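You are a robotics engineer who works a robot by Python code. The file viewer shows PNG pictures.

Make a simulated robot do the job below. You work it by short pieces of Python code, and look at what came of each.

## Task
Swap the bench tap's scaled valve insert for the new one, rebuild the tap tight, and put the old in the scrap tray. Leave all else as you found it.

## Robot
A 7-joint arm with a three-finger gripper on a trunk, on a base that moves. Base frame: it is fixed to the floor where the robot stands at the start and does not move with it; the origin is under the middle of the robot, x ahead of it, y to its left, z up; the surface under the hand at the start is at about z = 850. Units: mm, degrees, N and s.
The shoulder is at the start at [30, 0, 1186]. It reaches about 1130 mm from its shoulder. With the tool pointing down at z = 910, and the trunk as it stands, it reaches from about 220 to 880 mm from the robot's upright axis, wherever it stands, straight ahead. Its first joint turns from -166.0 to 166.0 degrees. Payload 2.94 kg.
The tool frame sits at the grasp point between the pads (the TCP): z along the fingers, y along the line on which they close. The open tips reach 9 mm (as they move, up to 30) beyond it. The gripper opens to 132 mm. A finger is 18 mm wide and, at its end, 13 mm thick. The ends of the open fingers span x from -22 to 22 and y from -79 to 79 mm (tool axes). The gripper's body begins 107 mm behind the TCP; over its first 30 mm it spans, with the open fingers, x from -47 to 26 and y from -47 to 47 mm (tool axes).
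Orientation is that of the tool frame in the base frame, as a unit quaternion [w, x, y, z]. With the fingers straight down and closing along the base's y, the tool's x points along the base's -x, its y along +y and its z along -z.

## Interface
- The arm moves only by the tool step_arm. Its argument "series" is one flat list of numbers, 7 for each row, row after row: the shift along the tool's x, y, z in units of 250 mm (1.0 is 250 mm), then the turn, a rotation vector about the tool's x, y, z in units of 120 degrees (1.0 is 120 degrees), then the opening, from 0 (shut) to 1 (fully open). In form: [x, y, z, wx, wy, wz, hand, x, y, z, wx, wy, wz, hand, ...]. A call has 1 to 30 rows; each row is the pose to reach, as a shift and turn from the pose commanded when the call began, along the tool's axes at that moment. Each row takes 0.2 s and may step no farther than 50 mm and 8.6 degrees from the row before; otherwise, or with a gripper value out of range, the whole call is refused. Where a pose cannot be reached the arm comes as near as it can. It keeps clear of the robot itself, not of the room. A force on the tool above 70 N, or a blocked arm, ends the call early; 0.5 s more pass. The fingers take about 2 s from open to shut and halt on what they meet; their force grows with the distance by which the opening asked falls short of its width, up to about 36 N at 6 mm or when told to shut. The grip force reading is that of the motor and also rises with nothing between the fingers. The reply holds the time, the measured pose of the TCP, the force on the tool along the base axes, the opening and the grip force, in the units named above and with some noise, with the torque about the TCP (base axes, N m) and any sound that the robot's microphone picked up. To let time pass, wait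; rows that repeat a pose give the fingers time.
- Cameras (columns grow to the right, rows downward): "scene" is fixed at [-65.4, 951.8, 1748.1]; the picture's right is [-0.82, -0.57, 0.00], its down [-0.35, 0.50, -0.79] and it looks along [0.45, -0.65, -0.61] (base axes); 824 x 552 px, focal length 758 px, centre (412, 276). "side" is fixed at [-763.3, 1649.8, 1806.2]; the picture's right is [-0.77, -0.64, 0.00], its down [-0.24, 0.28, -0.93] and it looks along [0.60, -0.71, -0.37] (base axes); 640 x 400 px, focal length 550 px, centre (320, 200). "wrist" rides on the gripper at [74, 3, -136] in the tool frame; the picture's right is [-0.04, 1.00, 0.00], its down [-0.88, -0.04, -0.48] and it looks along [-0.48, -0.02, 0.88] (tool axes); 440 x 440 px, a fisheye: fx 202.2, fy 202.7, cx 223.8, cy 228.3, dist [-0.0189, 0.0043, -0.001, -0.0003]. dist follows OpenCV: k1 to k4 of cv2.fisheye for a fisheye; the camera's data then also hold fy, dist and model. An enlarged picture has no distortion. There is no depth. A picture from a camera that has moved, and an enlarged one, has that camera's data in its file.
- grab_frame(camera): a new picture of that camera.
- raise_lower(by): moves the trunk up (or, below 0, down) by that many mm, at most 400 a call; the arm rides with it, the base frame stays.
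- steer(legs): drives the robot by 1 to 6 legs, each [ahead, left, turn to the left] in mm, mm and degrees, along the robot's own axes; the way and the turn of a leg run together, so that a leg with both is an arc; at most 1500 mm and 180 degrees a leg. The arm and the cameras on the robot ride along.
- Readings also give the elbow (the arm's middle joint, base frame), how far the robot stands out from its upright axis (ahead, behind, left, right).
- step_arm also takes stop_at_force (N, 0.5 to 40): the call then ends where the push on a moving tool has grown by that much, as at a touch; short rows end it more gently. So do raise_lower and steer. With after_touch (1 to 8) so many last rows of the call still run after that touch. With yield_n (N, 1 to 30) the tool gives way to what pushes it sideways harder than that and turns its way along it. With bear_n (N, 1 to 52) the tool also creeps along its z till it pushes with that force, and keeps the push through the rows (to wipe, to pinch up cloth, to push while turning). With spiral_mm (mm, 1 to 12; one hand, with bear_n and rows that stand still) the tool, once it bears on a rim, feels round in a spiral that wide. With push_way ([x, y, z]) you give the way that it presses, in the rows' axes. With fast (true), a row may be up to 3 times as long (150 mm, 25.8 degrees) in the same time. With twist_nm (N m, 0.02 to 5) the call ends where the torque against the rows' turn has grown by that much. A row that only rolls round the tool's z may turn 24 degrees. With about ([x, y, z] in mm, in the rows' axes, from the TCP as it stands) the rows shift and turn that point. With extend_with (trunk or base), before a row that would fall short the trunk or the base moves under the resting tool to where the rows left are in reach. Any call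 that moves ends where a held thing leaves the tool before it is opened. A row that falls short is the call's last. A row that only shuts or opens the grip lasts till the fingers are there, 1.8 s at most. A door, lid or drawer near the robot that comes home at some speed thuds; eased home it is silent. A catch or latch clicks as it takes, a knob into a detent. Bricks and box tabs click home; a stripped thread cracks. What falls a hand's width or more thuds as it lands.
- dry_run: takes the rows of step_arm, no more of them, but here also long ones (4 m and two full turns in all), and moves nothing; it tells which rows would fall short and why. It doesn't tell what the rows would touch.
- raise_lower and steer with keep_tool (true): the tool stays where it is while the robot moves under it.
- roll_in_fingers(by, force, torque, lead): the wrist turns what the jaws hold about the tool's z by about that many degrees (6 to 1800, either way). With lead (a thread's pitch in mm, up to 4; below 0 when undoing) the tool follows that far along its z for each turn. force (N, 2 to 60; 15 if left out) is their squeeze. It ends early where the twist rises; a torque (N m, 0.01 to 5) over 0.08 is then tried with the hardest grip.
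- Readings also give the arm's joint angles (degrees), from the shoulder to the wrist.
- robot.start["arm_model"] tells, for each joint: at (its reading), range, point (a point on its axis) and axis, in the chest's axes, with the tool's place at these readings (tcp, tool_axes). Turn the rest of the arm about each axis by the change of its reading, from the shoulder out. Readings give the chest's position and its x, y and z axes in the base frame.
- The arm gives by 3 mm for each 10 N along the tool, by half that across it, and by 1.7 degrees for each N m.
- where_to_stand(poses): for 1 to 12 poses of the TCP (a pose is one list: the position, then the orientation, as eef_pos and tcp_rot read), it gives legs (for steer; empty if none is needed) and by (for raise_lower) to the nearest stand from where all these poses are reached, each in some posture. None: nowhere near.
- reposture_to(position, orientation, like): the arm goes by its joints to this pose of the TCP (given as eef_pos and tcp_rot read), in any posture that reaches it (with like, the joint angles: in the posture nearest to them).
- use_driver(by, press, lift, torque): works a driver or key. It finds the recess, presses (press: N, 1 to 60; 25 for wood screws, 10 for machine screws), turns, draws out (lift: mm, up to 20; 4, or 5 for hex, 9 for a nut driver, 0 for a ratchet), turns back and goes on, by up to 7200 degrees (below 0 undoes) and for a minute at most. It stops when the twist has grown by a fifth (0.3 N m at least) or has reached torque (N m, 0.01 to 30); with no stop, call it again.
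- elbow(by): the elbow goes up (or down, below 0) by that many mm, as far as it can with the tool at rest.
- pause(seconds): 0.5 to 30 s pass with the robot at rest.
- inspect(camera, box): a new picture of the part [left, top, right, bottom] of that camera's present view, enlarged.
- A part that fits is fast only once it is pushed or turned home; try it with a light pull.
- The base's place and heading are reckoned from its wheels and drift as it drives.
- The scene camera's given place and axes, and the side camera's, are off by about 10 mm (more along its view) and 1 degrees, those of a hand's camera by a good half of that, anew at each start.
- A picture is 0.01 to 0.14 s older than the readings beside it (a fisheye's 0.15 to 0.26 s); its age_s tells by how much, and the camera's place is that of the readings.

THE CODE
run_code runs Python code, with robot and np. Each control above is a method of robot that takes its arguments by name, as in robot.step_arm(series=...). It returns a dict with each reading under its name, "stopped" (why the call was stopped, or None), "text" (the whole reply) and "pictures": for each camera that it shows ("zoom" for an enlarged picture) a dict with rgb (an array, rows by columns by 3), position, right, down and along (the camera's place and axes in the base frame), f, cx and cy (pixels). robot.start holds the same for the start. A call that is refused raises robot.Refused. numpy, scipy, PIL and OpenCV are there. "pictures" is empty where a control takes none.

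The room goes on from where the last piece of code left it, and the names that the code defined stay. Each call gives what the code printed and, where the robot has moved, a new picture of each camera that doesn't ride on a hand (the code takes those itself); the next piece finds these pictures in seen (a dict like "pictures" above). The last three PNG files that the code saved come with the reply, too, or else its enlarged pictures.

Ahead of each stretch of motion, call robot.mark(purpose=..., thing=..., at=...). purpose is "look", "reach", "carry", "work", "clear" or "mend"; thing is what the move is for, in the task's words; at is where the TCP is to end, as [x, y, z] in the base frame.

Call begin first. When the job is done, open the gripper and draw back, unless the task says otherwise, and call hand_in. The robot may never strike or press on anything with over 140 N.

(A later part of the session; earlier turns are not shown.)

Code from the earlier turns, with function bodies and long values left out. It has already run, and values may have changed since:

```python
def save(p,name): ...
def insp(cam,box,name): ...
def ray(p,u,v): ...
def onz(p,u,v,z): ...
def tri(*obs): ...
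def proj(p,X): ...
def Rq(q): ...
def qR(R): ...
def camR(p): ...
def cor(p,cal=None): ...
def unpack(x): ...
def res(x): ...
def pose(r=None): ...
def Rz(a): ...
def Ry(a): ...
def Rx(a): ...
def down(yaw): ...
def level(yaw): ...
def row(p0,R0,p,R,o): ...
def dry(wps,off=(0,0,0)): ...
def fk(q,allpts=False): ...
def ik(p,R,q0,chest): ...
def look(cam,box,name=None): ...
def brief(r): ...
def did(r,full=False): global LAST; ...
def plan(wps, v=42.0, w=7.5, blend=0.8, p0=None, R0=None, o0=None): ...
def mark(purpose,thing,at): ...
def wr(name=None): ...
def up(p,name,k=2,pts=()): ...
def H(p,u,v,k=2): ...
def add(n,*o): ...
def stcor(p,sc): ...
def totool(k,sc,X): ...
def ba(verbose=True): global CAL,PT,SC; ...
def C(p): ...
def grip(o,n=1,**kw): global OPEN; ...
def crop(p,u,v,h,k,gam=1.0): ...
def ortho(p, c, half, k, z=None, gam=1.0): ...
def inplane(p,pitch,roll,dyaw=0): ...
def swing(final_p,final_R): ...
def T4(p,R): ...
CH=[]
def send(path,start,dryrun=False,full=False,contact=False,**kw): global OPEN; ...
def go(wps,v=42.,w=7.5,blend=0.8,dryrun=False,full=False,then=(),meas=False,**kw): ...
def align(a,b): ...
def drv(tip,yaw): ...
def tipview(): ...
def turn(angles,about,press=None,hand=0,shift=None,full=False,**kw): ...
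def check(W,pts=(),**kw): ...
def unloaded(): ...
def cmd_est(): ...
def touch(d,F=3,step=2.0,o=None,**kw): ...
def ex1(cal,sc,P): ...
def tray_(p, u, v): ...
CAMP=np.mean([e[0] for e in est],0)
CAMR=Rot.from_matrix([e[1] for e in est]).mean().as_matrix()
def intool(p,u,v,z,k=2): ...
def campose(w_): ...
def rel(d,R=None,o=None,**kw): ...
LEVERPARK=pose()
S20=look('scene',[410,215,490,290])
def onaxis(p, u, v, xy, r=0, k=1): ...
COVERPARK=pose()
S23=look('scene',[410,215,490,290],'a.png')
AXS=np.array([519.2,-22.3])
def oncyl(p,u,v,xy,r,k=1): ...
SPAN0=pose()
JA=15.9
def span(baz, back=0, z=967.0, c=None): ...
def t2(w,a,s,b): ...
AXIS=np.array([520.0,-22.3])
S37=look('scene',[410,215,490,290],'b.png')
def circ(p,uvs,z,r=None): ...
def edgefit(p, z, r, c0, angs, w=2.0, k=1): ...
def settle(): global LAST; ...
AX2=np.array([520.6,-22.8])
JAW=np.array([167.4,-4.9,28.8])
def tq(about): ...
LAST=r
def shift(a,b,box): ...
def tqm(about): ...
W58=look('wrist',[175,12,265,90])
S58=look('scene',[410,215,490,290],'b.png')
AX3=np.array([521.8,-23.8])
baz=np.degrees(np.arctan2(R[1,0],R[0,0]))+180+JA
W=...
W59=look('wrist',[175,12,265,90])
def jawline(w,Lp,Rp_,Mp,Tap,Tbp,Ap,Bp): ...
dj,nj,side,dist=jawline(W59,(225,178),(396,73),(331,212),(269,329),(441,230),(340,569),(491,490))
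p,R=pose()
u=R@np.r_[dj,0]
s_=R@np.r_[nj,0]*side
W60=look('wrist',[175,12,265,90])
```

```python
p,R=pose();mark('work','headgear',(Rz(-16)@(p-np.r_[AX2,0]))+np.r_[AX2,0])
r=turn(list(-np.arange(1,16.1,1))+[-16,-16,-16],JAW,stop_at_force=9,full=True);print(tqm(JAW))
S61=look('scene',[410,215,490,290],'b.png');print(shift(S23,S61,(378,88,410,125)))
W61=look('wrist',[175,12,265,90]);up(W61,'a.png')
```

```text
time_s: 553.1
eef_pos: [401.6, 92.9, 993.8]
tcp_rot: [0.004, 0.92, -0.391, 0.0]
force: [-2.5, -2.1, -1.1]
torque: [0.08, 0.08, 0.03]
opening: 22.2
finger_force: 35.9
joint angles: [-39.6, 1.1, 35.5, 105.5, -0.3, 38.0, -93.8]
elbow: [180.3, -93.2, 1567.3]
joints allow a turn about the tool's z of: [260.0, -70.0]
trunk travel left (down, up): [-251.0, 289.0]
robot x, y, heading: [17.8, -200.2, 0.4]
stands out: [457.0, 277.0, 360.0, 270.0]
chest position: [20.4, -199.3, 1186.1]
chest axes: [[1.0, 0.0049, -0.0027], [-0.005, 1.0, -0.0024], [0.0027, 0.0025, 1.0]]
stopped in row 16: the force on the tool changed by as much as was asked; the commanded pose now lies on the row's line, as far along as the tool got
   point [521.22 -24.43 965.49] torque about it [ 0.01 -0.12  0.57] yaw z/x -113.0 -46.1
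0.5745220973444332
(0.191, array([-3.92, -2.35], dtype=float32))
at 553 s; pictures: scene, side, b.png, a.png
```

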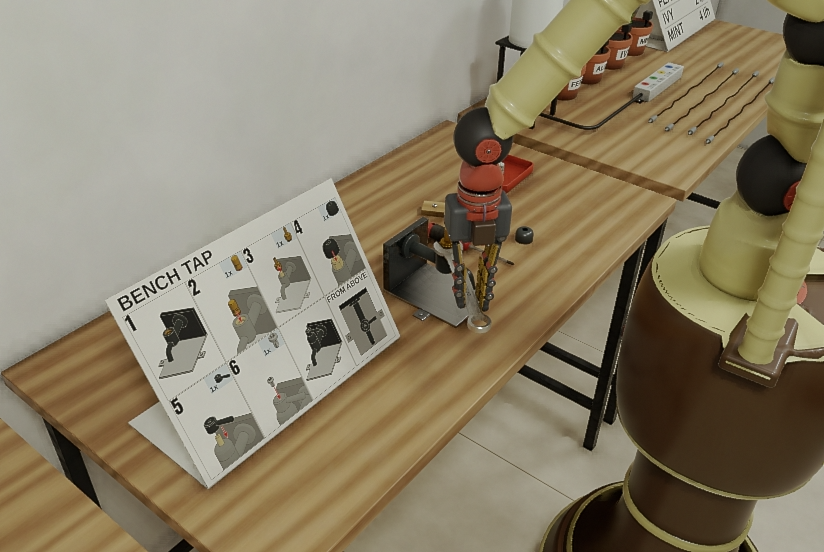

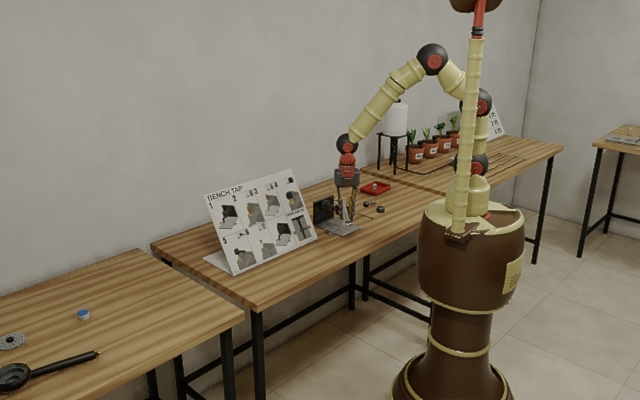

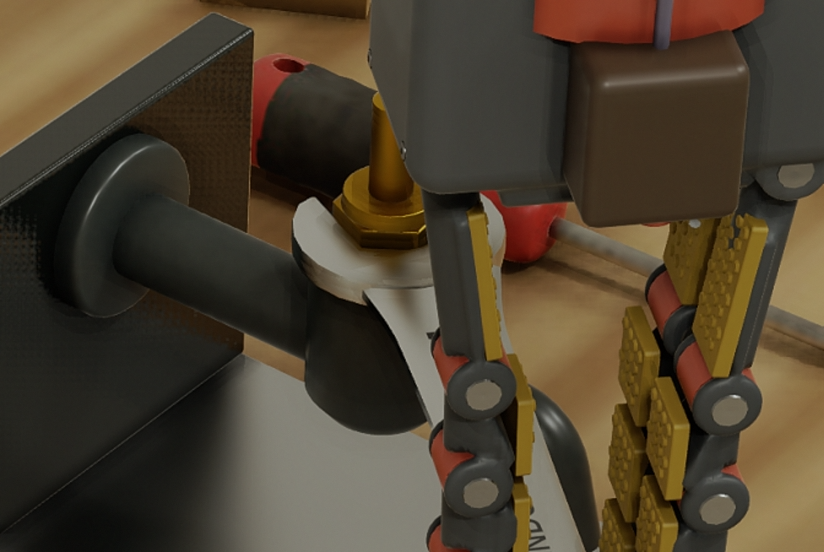

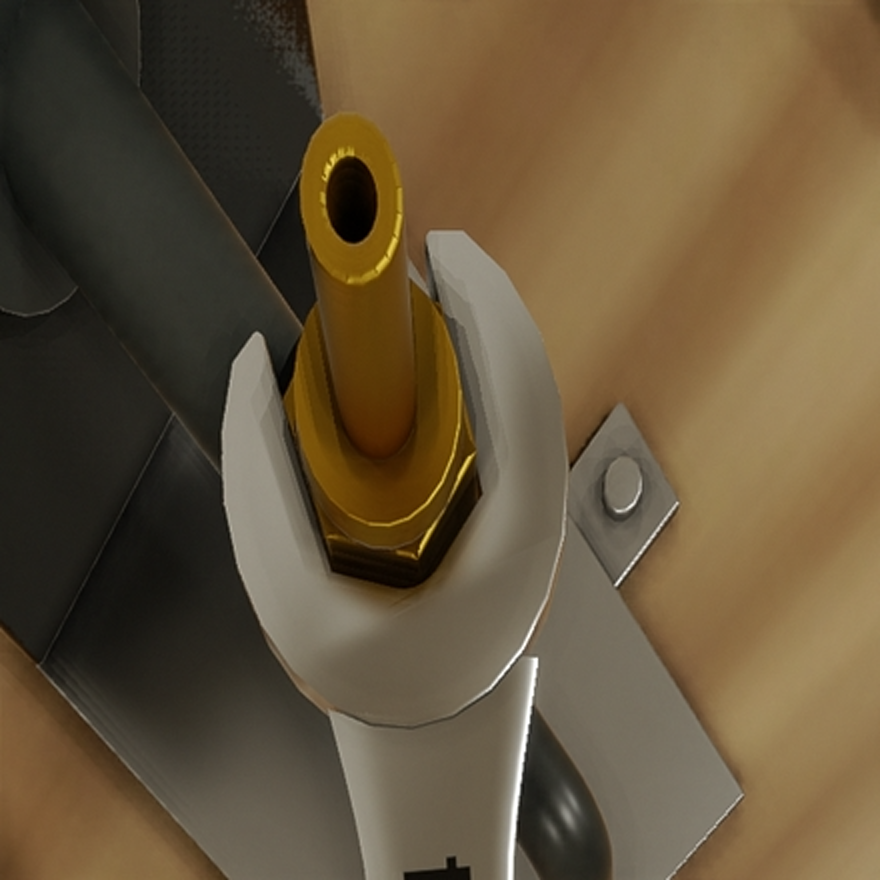

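```python
for i in range(6):
    r=turn([-0.5,-0.5,-0.5],JAW);t=tqm(JAW);print('   static',round(t,2))
    if t>2.1 or r['stopped']: break
W62=look('wrist',[175,12,265,90]);up(W62,'a.png')
S62=look('scene',[410,215,490,290],'b.png')
print(LAST['text'])
```

```text
t 553.7 pos [401.8, 93.0, 993.8] q [0.004, 0.92, -0.392, 0.0] F [-4.1, -2.4, -1.7] T [-0.04, 0.17, 0.24] open 22.2 grip 35.7 stop None
   joints [-39.6, 1.2, 35.5, 105.4, -0.3, 38.1, -93.8]
   point [521.2  -24.55 965.49] torque about it [-0.17 -0.15  1.01] yaw z/x -113.1 -46.2
   static 0.96
t 554.4 pos [402.0, 93.3, 993.6] q [0.005, 0.92, -0.392, -0.001] F [-5.1, -7.2, -1.0] T [-0.08, 0.04, 0.49] open 22.2 grip 35.8 stop None
   joints [-39.7, 1.5, 35.5, 105.1, -0.5, 38.2, -93.4]
   point [521.33 -24.28 965.1 ] torque about it [ 0.01 -0.22  1.95] yaw z/x -124.4 -46.2
   static 1.85
t 555.1 pos [402.0, 94.7, 993.0] q [0.005, 0.919, -0.394, 0.001] F [-5.6, -9.0, -1.4] T [-0.06, 0.05, 0.52] open 22.2 grip 36.2 stop None
   joints [-39.9, 1.6, 35.5, 105.0, -0.7, 38.3, -92.9]
   point [520.91 -23.46 965.13] torque about it [ 0.03 -0.27  2.25] yaw z/x -101.9 -46.4
   static 2.37
time_s: 555.1
eef_pos: [402.0, 94.7, 993.0]
tcp_rot: [0.005, 0.919, -0.394, 0.001]
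force: [-5.6, -9.0, -1.4]
mean force: [-6.18, -9.45, -0.46]
torque: [-0.06, 0.05, 0.52]
opening: 22.2
finger_force: 36.2
joint angles: [-39.9, 1.6, 35.5, 105.0, -0.7, 38.3, -92.9]
elbow: [180.4, -90.9, 1563.5]
joints allow a turn about the tool's z of: [260.0, -80.0]
trunk travel left (down, up): [-251.0, 289.0]
robot x, y, heading: [17.8, -200.2, 0.4]
stands out: [457.0, 277.0, 362.0, 270.0]
chest position: [20.3, -198.8, 1186.3]
chest axes: [[1.0, 0.0049, -0.002], [-0.0049, 1.0, -0.0013], [0.002, 0.0013, 1.0]]
at 555 s; pictures: scene, side, a.png, b.png
```

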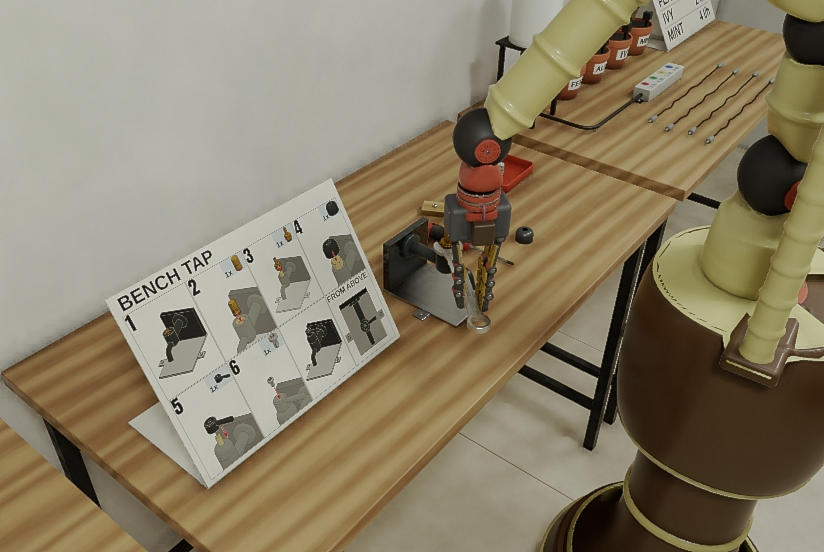

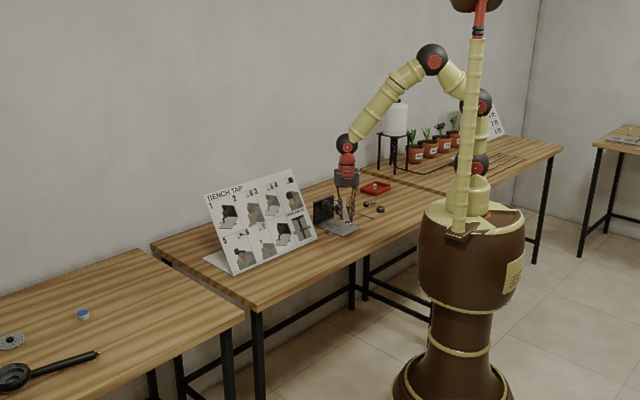

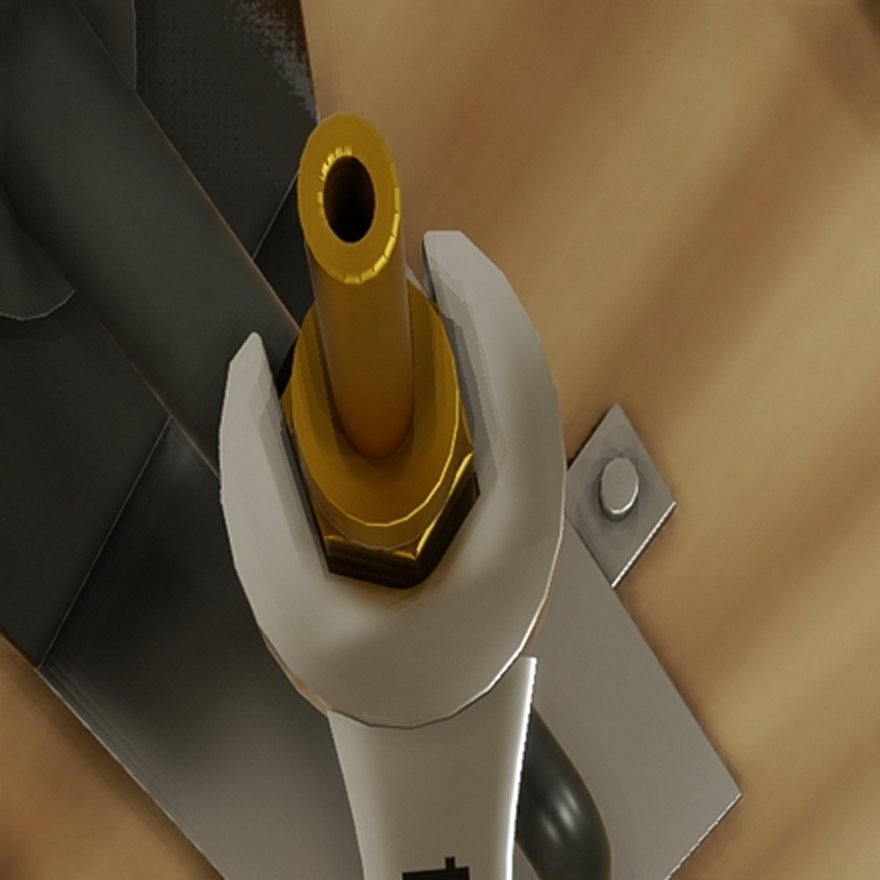

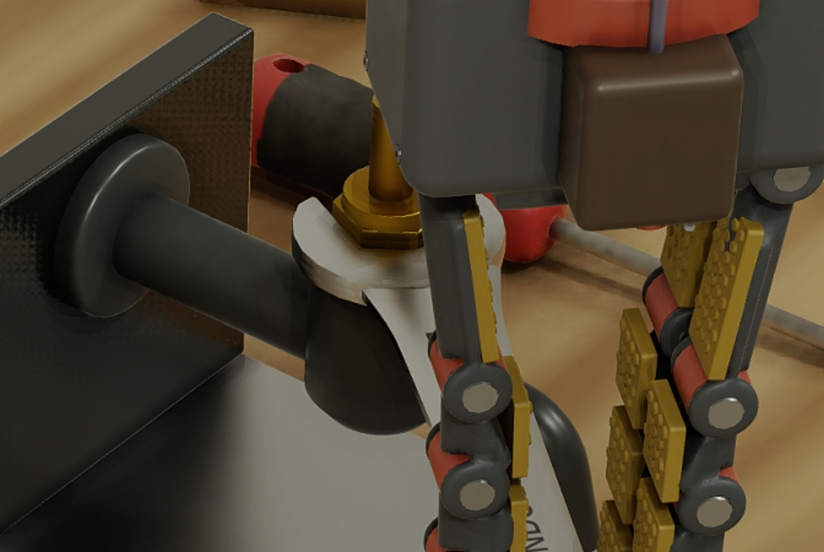

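```python
CH.clear();p,R=pose();a=p+R@JAW
R1=Rz(0.8)@R;p1=a+Rz(0.8)@(p-a)+[0,0,0.7]
baz=np.degrees(np.arctan2(R1[1,0],R1[0,0]))+180+JA+0.6;print(baz)
u=np.array([np.cos(np.radians(baz)),np.sin(np.radians(baz)),0])
P_,R_=SPAN0;P_=P_+[0,1.5,0];R_=Rz(-0.6)@R_
mark('carry','spanner',P_)
go([(p1,R1,0,2),(p1+34*u,R1,0,13),(*span(135,75,965,c=AX3),0,28),(P_+[0,0,50],R_,0,32),(P_+[0,0,10],R_,0,20)],blend=0.6)
S63=look('scene',[410,215,490,290],'b.png')
r=touch([0,0,-16],4,2,o=0)
```

```text
150.88916215033314
15 rows
t 558.7 pos [395.7, 230.5, 891.8] q [0.004, -0.679, 0.734, -0.001] F [1.3, 1.6, -3.3] T [0.2, 0.05, -0.04] open 22.2 grip 36.6 stop None
   joints [-51.0, 19.6, 37.0, 90.1, -0.5, 32.5, -33.9]
   err [2.8 1.7 1.6] [ 0.41  0.06 -0.13]
time_s: 560.9
eef_pos: [395.5, 232.0, 878.9]
tcp_rot: [-0.001, -0.679, 0.734, -0.005]
force: [0.6, -0.7, 0.2]
torque: [0.26, -0.03, 0.0]
opening: 22.2
finger_force: 36.2
joint angles: [-51.2, 21.2, 37.1, 89.0, -1.0, 32.5, -33.3]
elbow: [228.3, 28.2, 1478.5]
joints allow a turn about the tool's z of: [200.0, -130.0]
trunk travel left (down, up): [-251.0, 289.0]
robot x, y, heading: [17.8, -200.2, 0.4]
stands out: [444.0, 277.0, 501.0, 270.0]
chest position: [22.5, -197.0, 1184.5]
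chest axes: [[1.0, 0.005, -0.0033], [-0.005, 1.0, -0.0044], [0.0033, 0.0045, 1.0]]
stopped in row 8: the force on the tool changed by as much as was asked; the commanded pose now lies on the row's line, as far along as the tool got
at 561 s; pictures: scene, side, b.png
```

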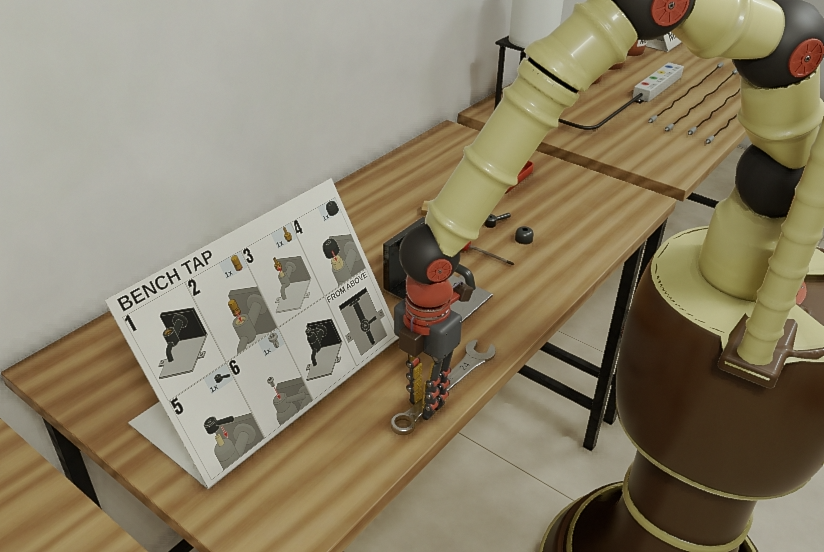

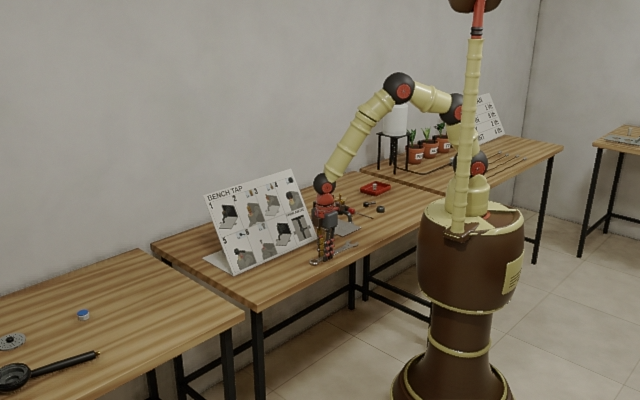

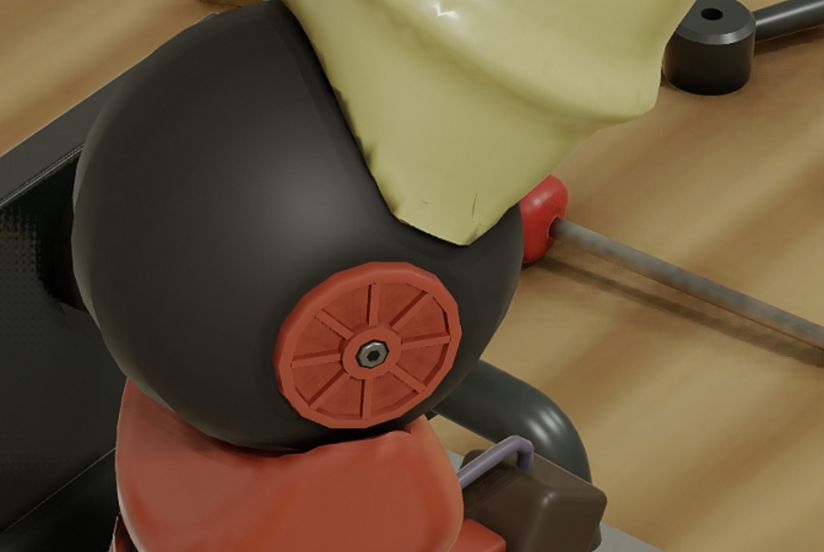

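```python
mark('clear','spanner',pose()[0]+[0,0,50])
grip(34)
p,R=pose();P_=COVERPARK[0].copy();Rcv=down(115)
mark('reach','tap cover',P_)
go([(p+[0,0,60],R,34),((385,60,1005),down(95),42),((410,-130,1005),down(106),50),(P_+[-8,12,75],Rcv,52),(P_+[0,0,55],Rcv,52),(P_+[0,0,32],Rcv,52,22)])
settle()
W64=look('wrist',[170,150,280,260]);up(W64,'a.png')
S64=look('scene',[410,215,490,290],'b.png');print(shift(S23,S64,(378,88,410,125)))
S64b=look('scene',[375,335,512,440],'c.png')
```

```text
t 561.6 pos [395.7, 231.8, 880.2] q [0.003, -0.677, 0.736, 0.0] F [0.2, 0.5, 0.7] T [0.0, -0.01, 0.02] open 33.5 grip 0.0 stop None
   joints [-50.9, 20.9, 37.4, 89.4, -0.3, 31.7, -33.6]
19 rows
t 566.5 pos [490.7, -282.6, 914.8] q [0.001, 0.844, -0.536, 0.003] F [0.7, 0.2, 0.4] T [0.0, 0.01, -0.01] open 52.2 grip 0.1 stop None
   joints [10.7, 5.8, 41.1, 105.4, -0.4, 27.3, -125.1]
   err [1.8 0.2 1. ] [-0.28 -0.23  0.16]
t 567.0 pos [490.7, -282.6, 914.8] q [0.001, 0.844, -0.536, 0.003] F [0.0, 0.8, 0.0] T [0.0, -0.03, 0.03] open 52.2 grip 0.1 stop None
   joints [10.7, 5.8, 41.1, 105.4, -0.4, 27.3, -125.2]
(0.979, array([-0.19,  0.25], dtype=float32))
at 567 s; pictures: scene, side, a.png, b.png, c.png
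```

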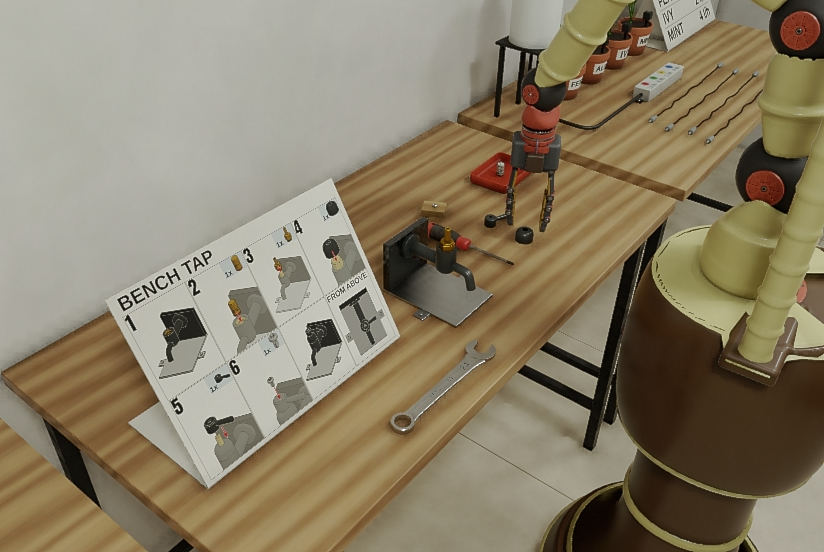

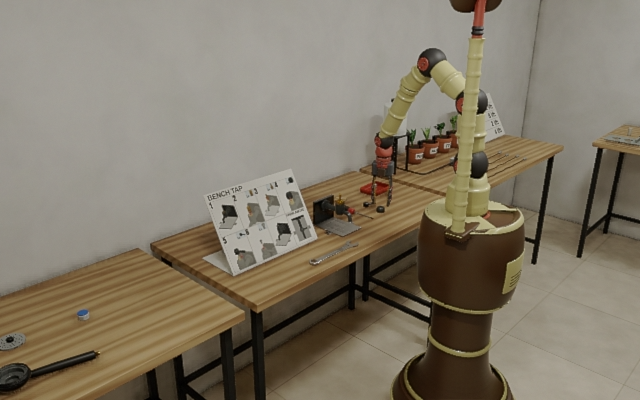

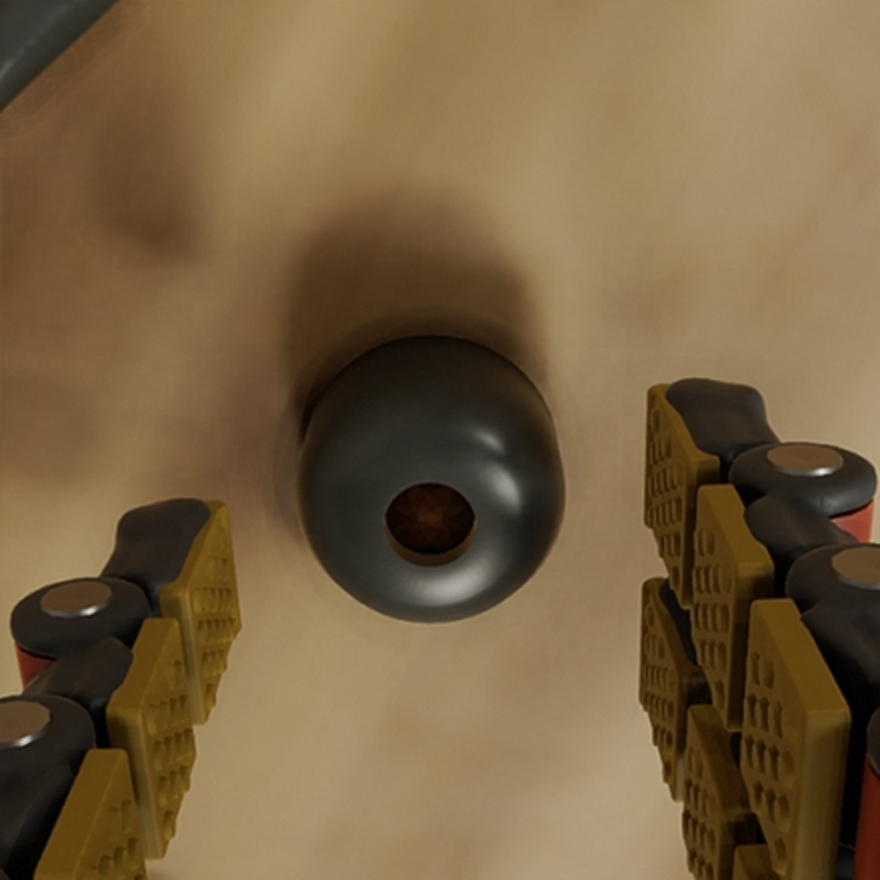

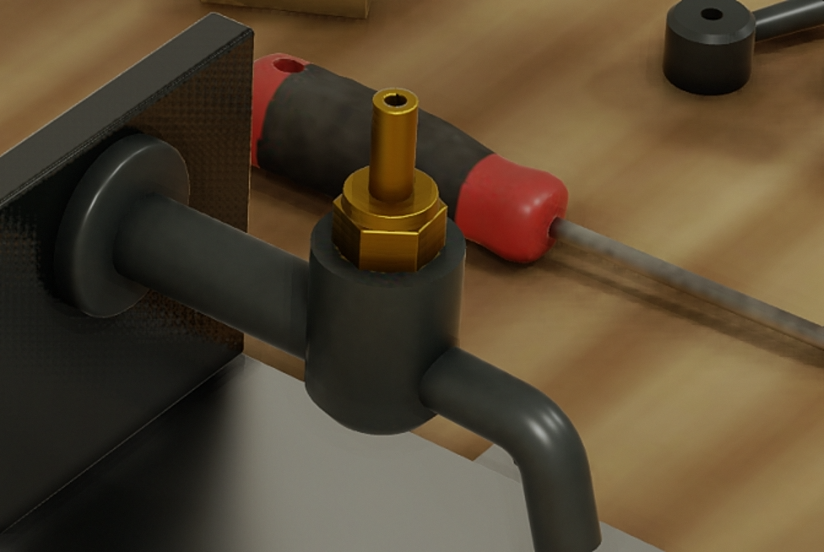

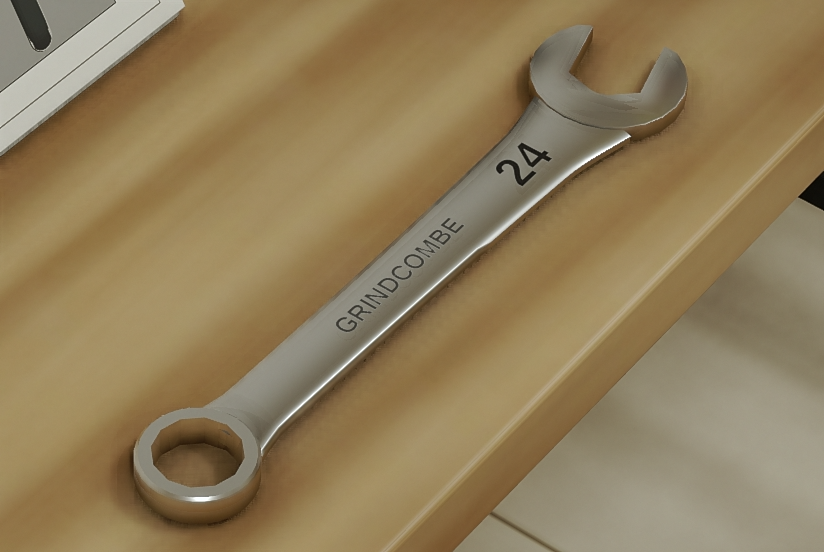

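```python
h=circ(W64,[(386,522),(431,483),(476,522),(431,565)],41.3);print(h)
p,R=pose();d=R@[h[0][0]+0.6,h[0][1]-0.6,0];tg=np.array([p[0]+d[0],p[1]+d[1],882.5])
go([(tg,R,46)],v=16,blend=0.5,meas=True,then=[0])
p,R=pose();Rc2=down(120)
mark('carry','tap cover',[*AXIS,994])
go([(p+[0,0,50],R,0,30),((500,-160,1040),down(118),0),((518,-42,1075),Rc2,0),((520.6,-22.8,1066),Rc2,0),((520.6,-22.8,1041),Rc2,0,18)])
settle()
W65=look('wrist',[180,160,270,250]);up(W65,'a.png')
S65=look('scene',[410,195,490,270],'b.png')
```

```text
(array([-0.12, -0.38,  6.14]), array([ 0.02, -0.03,  0.02, -0.02]))
5 rows
t 569.4 pos [490.6, -281.5, 883.5] q [0.002, 0.844, -0.536, 0.001] F [0.2, -0.4, -0.1] T [-0.04, 0.0, -0.03] open 36.5 grip 36.0 stop None
   joints [10.7, 9.1, 42.8, 103.7, -0.3, 24.0, -125.2]
   err [-1.19  1.12  1.  ] [ 0.03  0.25 -0.  ]
13 rows
t 572.2 pos [520.7, -24.8, 1041.3] q [0.0, 0.866, -0.5, 0.001] F [-0.1, 0.4, -0.5] T [0.03, -0.02, 0.0] open 36.5 grip 36.0 stop None
   joints [-20.2, 3.4, 31.3, 99.6, -0.1, 45.5, -99.4]
   err [ 0.1 -2.   0.3] [-0.06 -0.1  -0.  ]
t 572.7 pos [521.0, -24.6, 1041.4] q [0.001, 0.866, -0.501, 0.001] F [0.2, -0.4, -0.8] T [-0.01, -0.04, -0.01] open 36.5 grip 36.0 stop None
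   joints [-20.2, 3.4, 31.3, 99.5, -0.2, 45.6, -99.3]
at 573 s; pictures: scene, side, a.png, b.png
```

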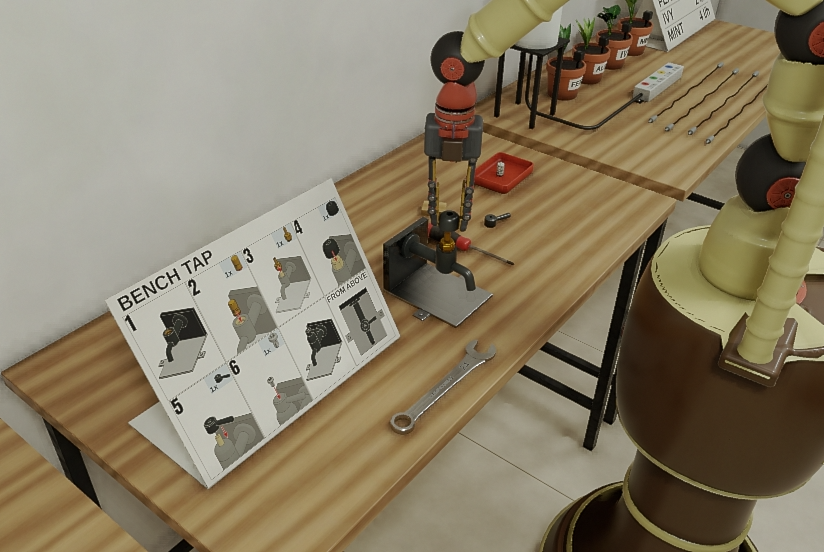

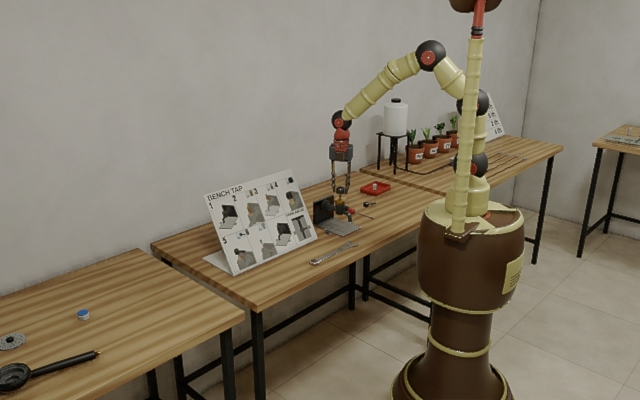

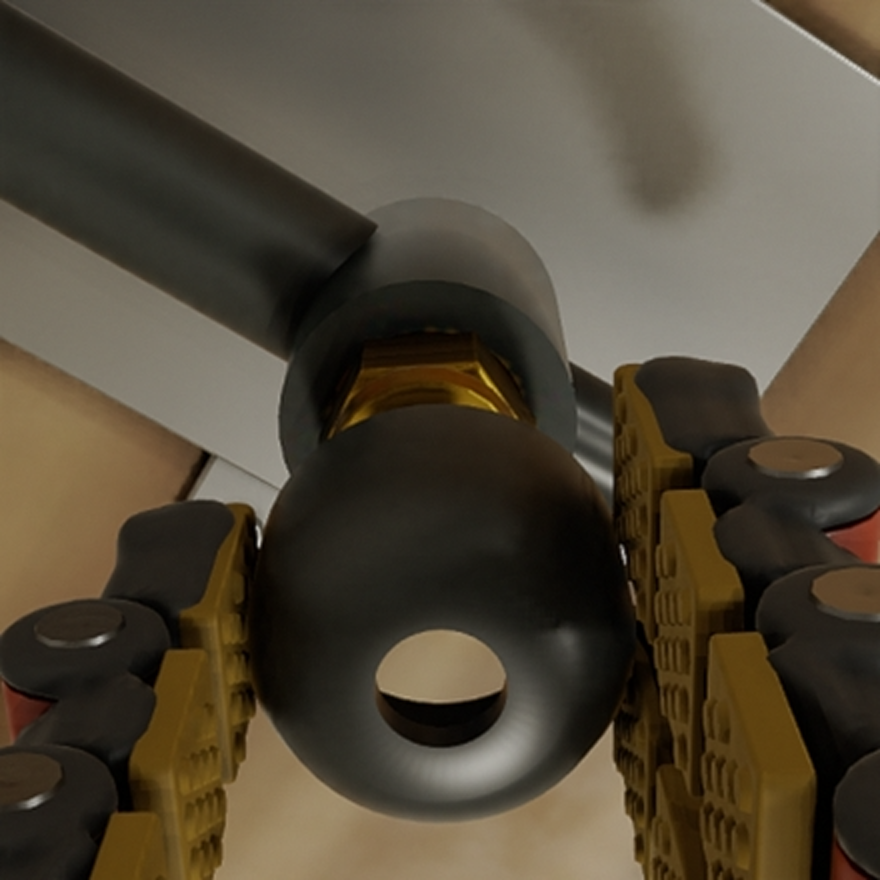

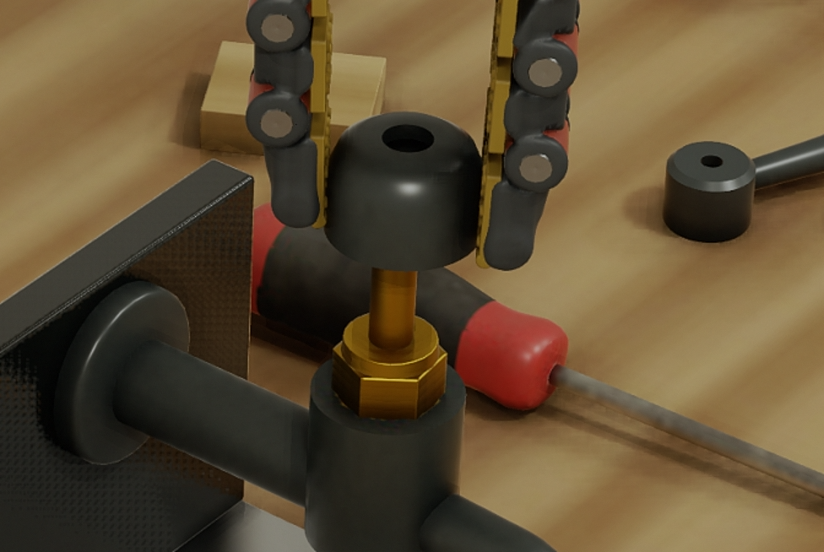

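```python
p,R=pose()
hc=circ(W65,[(376,686),(441,629),(507,686),(441,747)],9.3);print('hole',hc)
bc=edgefit(W65,p[2]-961,19,(0,-1),np.arange(-95,96,5)[np.abs(np.arange(-95,96,5)-65)>14],2.5);print('body',bc)
rim=edgefit(W65,33.8,19,(-1,0.8),np.arange(-40,41,4),2.5);print('cover rim',rim)
print('scene',onaxis(S65,408,138,AXS))
q=cor(W65)
def w2(X): return q['position']+camR(q)@(CAMR.T@(np.array(X)-CAMP))
def uv(X): return proj(q,w2(X))
H1=tri((q,*uv([*hc[0][:2],9.3])),(cor(S65),408,138));B1=tri((q,*uv([*bc[0],p[2]-961])),(cor(S37),388,243));print(H1,B1,R.T@(B1[0]-H1[0]))
```

```text
hole (array([-1.68,  0.96,  6.27]), array([-0.07,  0.08, -0.07,  0.07]))
body (array([-1.64, -0.91]), np.float64(1.09))
cover rim (array([-0.64,  1.47]), np.float64(0.71))
scene (array([ 518.14,  -22.93, 1033.48]), -1.2276385344104357)
(array([ 518.14,  -24.23, 1032.77]), [0.7, 0.7]) (array([519.39, -23.14, 960.24]), [0.3, 0.3]) [-0.52 -1.67 72.53]
at 573 s; pictures: none, as the robot has not moved
```

```python
p,R=pose();d=R@[-0.3,-1.5,0]
mark('work','tap cover',[p[0]+d[0],p[1]+d[1],994.5])
go([(p+d+[0,0,-12],R,0),(p+d+[0,0,-51],R,0)],v=4,blend=0.3,meas=True,stop_at_force=6)
W66=look('wrist',[180,160,270,250]);up(W66,'a.png')
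S66=look('scene',[410,205,490,280],'b.png')
```

```text
14 rows
time_s: 576.1
eef_pos: [522.4, -24.8, 994.6]
tcp_rot: [0.001, 0.866, -0.501, 0.001]
force: [0.7, 0.0, -0.4]
torque: [0.0, 0.02, -0.02]
opening: 36.5
finger_force: 35.7
joint angles: [-20.5, 6.4, 33.9, 99.2, -0.2, 40.2, -99.0]
elbow: [236.6, -131.1, 1553.4]
joints allow a turn about the tool's z of: [270.0, -70.0]
trunk travel left (down, up): [-251.0, 289.0]
robot x, y, heading: [17.8, -200.2, 0.4]
stands out: [568.0, 277.0, 272.0, 270.0]
chest position: [22.8, -199.5, 1186.1]
chest axes: [[1.0, 0.005, -0.0041], [-0.005, 1.0, -0.0022], [0.0041, 0.0022, 1.0]]
stopped in row 14: the force on the tool changed by as much as was asked; the commanded pose now lies on the row's line, as far along as the tool got
at 576 s; pictures: scene, side, a.png, b.png
```

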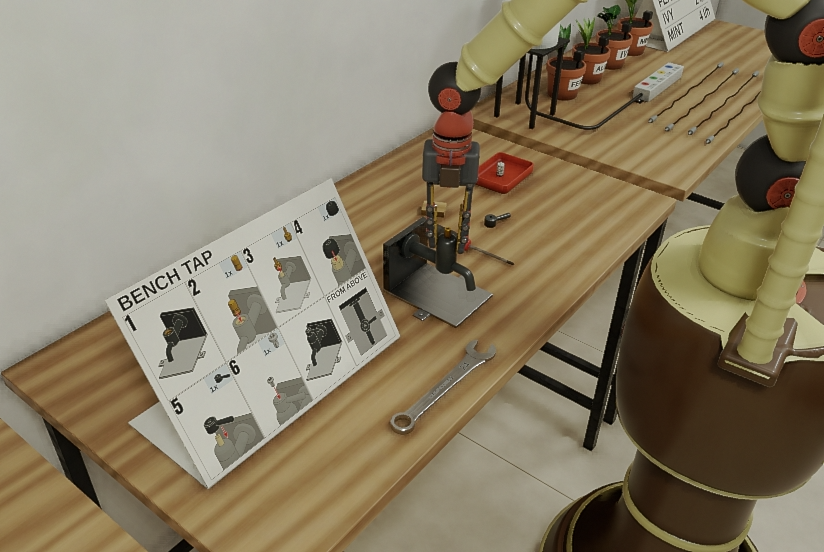

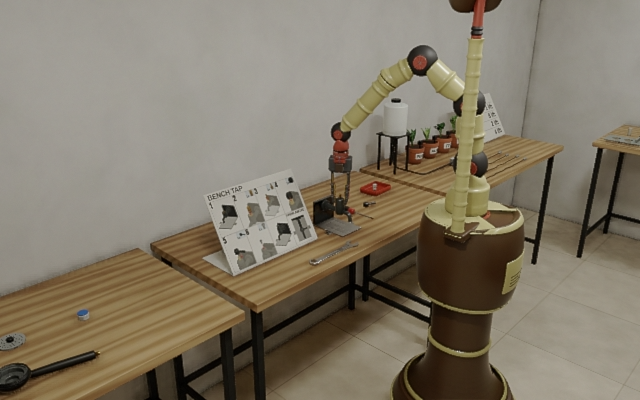

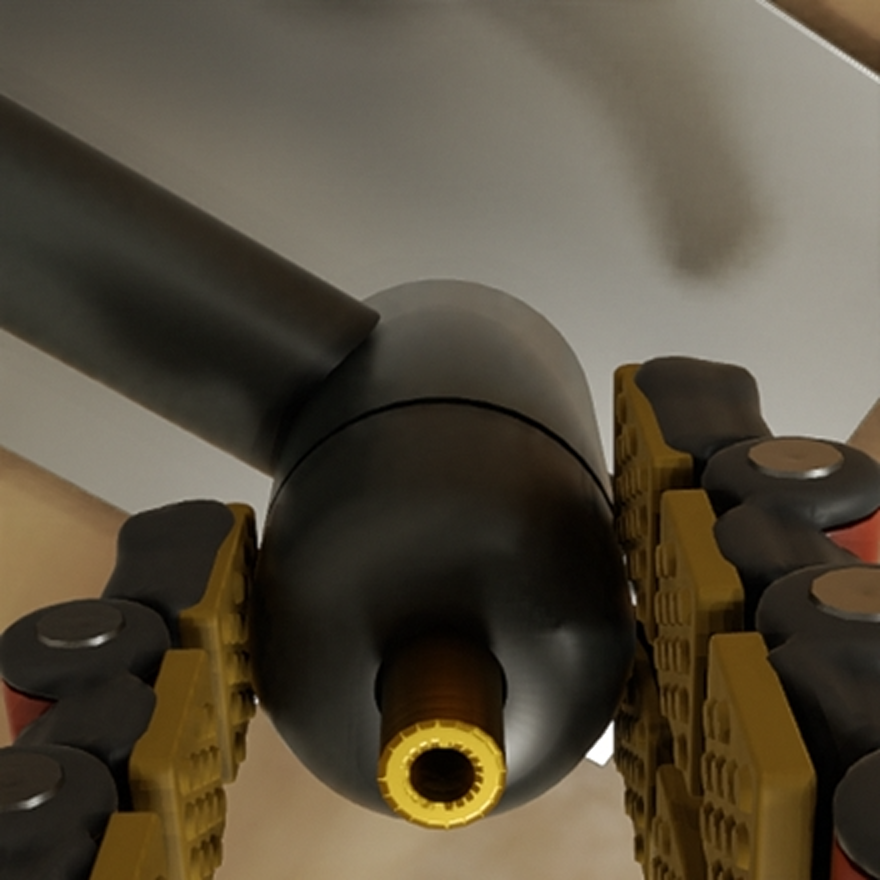

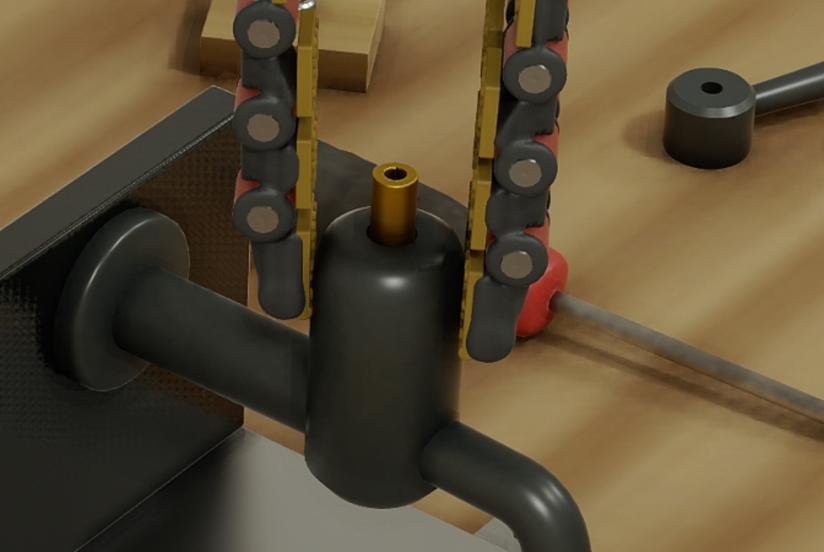

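```python
mark('clear','tap cover',pose()[0]+[0,0,55])
grip(50)
p,R=pose();P_,R_=LEVERPARK;P_=P_.copy();R_=down(64.5)
mark('reach','tap lever',P_)
go([(p+[0,0,58],R,50,30),((545,-140,1040),down(95),44),(P_+[-3,15,75],R_,38),(P_+[0,0,50],R_,38),(P_+[0,0,26],R_,38,22)])
settle()
W67=look('wrist',[170,140,280,260]);up(W67,'a.png')
S67=look('scene',[410,215,490,290],'b.png');print(shift(S20,S67,(320,125,465,235)))
```

```text
t 576.9 pos [521.3, -23.7, 994.4] q [0.002, 0.866, -0.5, 0.001] F [-0.7, 0.6, -0.2] T [0.02, 0.01, -0.03] open 50.4 grip 0.1 stop None
   joints [-20.4, 6.5, 33.9, 99.2, -0.3, 40.2, -99.1]
14 rows
t 580.7 pos [576.6, -290.9, 908.4] q [0.001, -0.533, 0.846, 0.001] F [0.1, -0.4, 0.1] T [-0.01, -0.02, 0.0] open 38.2 grip 0.0 stop None
   joints [10.1, 16.5, 36.9, 93.1, 0.4, 33.2, -74.6]
   err [ 0.9 -1.  -0.9] [ 0.16 -0.04 -0.08]
t 581.2 pos [576.7, -290.8, 908.4] q [0.001, -0.533, 0.846, 0.001] F [-0.4, 0.0, -0.1] T [0.01, 0.0, -0.01] open 38.2 grip 0.1 stop None
   joints [10.1, 16.6, 36.9, 93.1, 0.4, 33.2, -74.6]
(0.994, array([0.93, 1.64], dtype=float32))
at 581 s; pictures: scene, side, a.png, b.png
```

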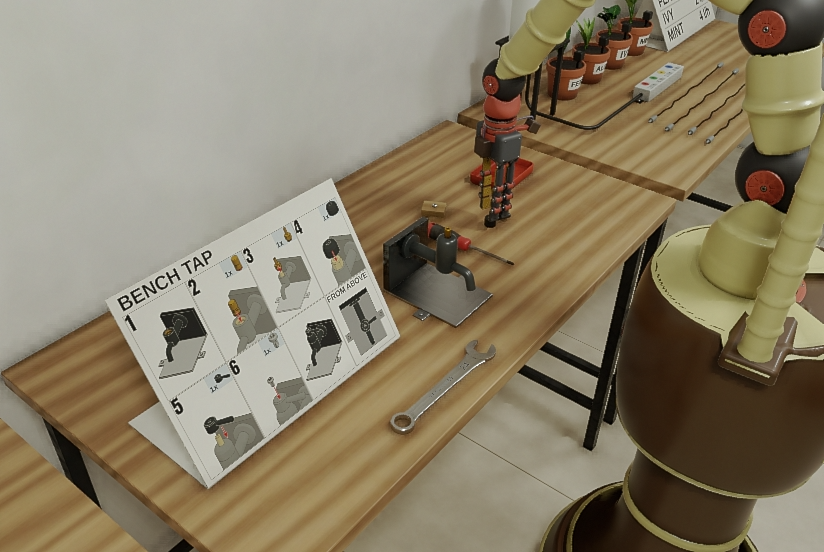

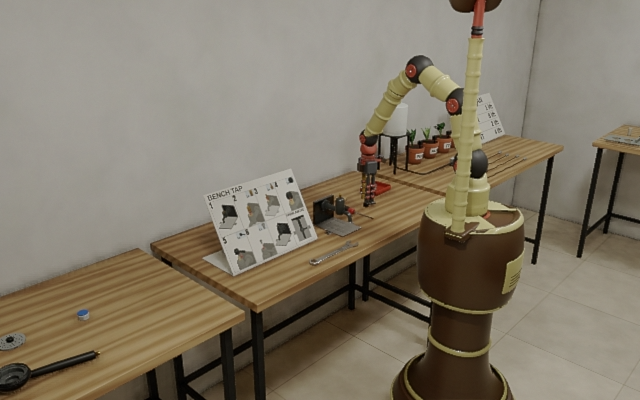

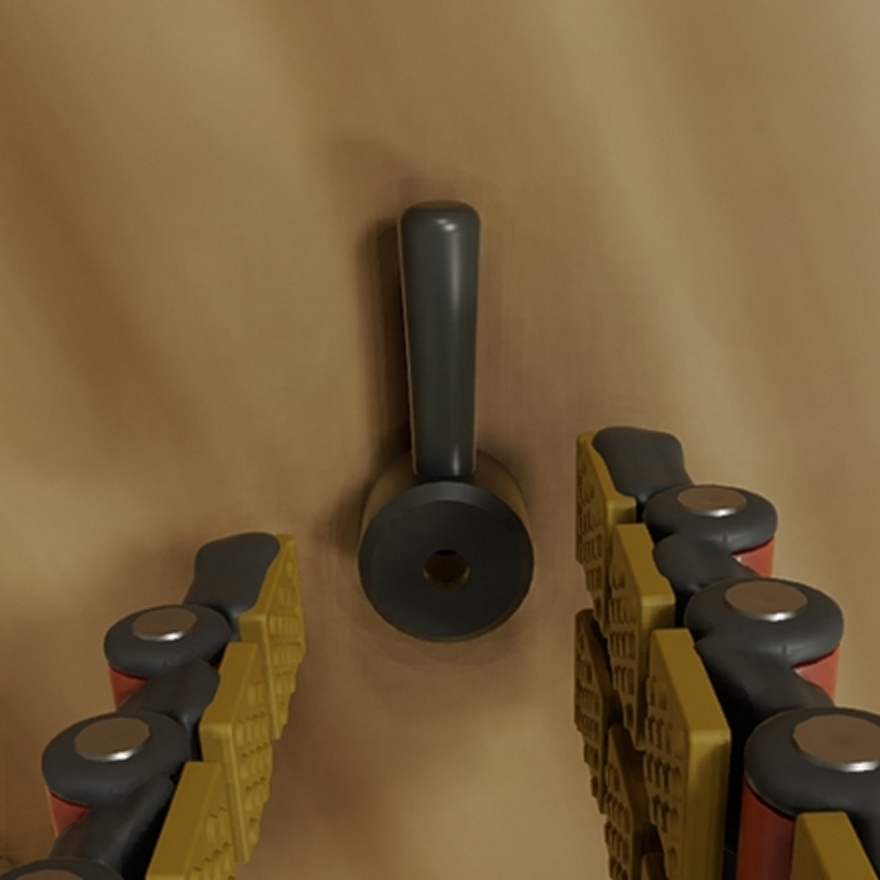

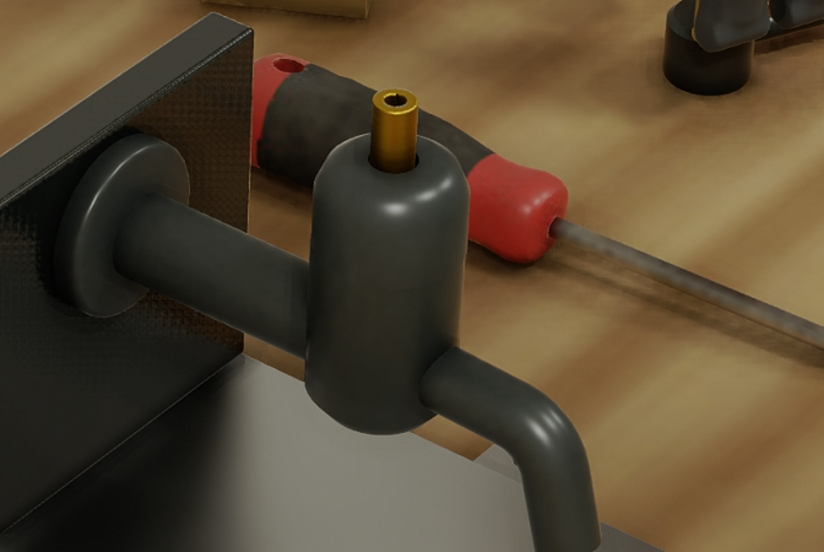

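```python
h=intool(W67,447,570,40);t=intool(W67,440,215,48);print(h,t)
p,R=pose();d=R@[h[0]+0.8,h[1]-0.7,0];tg=np.array([p[0]+d[0],p[1]+d[1],883.5])
go([(tg,R,33)],v=14,blend=0.5,meas=True,then=[0])
p,R=pose();Rl2=down(86.4)
mark('carry','tap lever',[*AXIS,1020])
go([(p+[0,0,50],R,0,30),((548,-160,1045),down(76),0),((523,-42,1075),Rl2,0),((521.0,-23.0,1066),Rl2,0),((521.0,-23.0,1043),Rl2,0,18)])
settle()
W68=look('wrist',[170,140,280,260]);up(W68,'a.png')
S68=look('scene',[410,195,490,270],'b.png')
W68z=look('wrist',[190,175,260,245]);up(W68z,'c.png')
```

```text
[-1.35  1.92 40.  ] [48.22  2.6  48.  ]
4 rows
t 582.9 pos [574.8, -288.9, 883.6] q [0.002, -0.533, 0.846, 0.001] F [0.1, 0.2, -0.1] T [0.01, 0.02, 0.0] open 24.7 grip 34.0 stop None
   joints [10.0, 18.5, 38.1, 92.4, 0.7, 30.7, -74.8]
   err [-1.03  0.88  0.1 ] [ 0.06 -0.1  -0.  ]
13 rows
t 586.0 pos [520.1, -23.7, 1043.6] q [0.0, -0.684, 0.729, 0.001] F [0.7, -0.7, -0.2] T [0.0, -0.02, -0.01] open 24.7 grip 36.3 stop None
   joints [-20.3, 3.3, 31.2, 99.4, 0.1, 45.9, -65.8]
   err [-0.9 -0.7  0.6] [ 0.08  0.08 -0.05]
t 586.5 pos [520.4, -22.0, 1043.6] q [0.0, -0.684, 0.729, 0.001] F [0.3, -0.1, -0.7] T [0.03, 0.02, -0.02] open 24.7 grip 36.3 stop None
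   joints [-20.4, 3.4, 31.2, 99.3, 0.1, 45.9, -65.8]
at 586 s; pictures: scene, side, a.png, b.png, c.png
```

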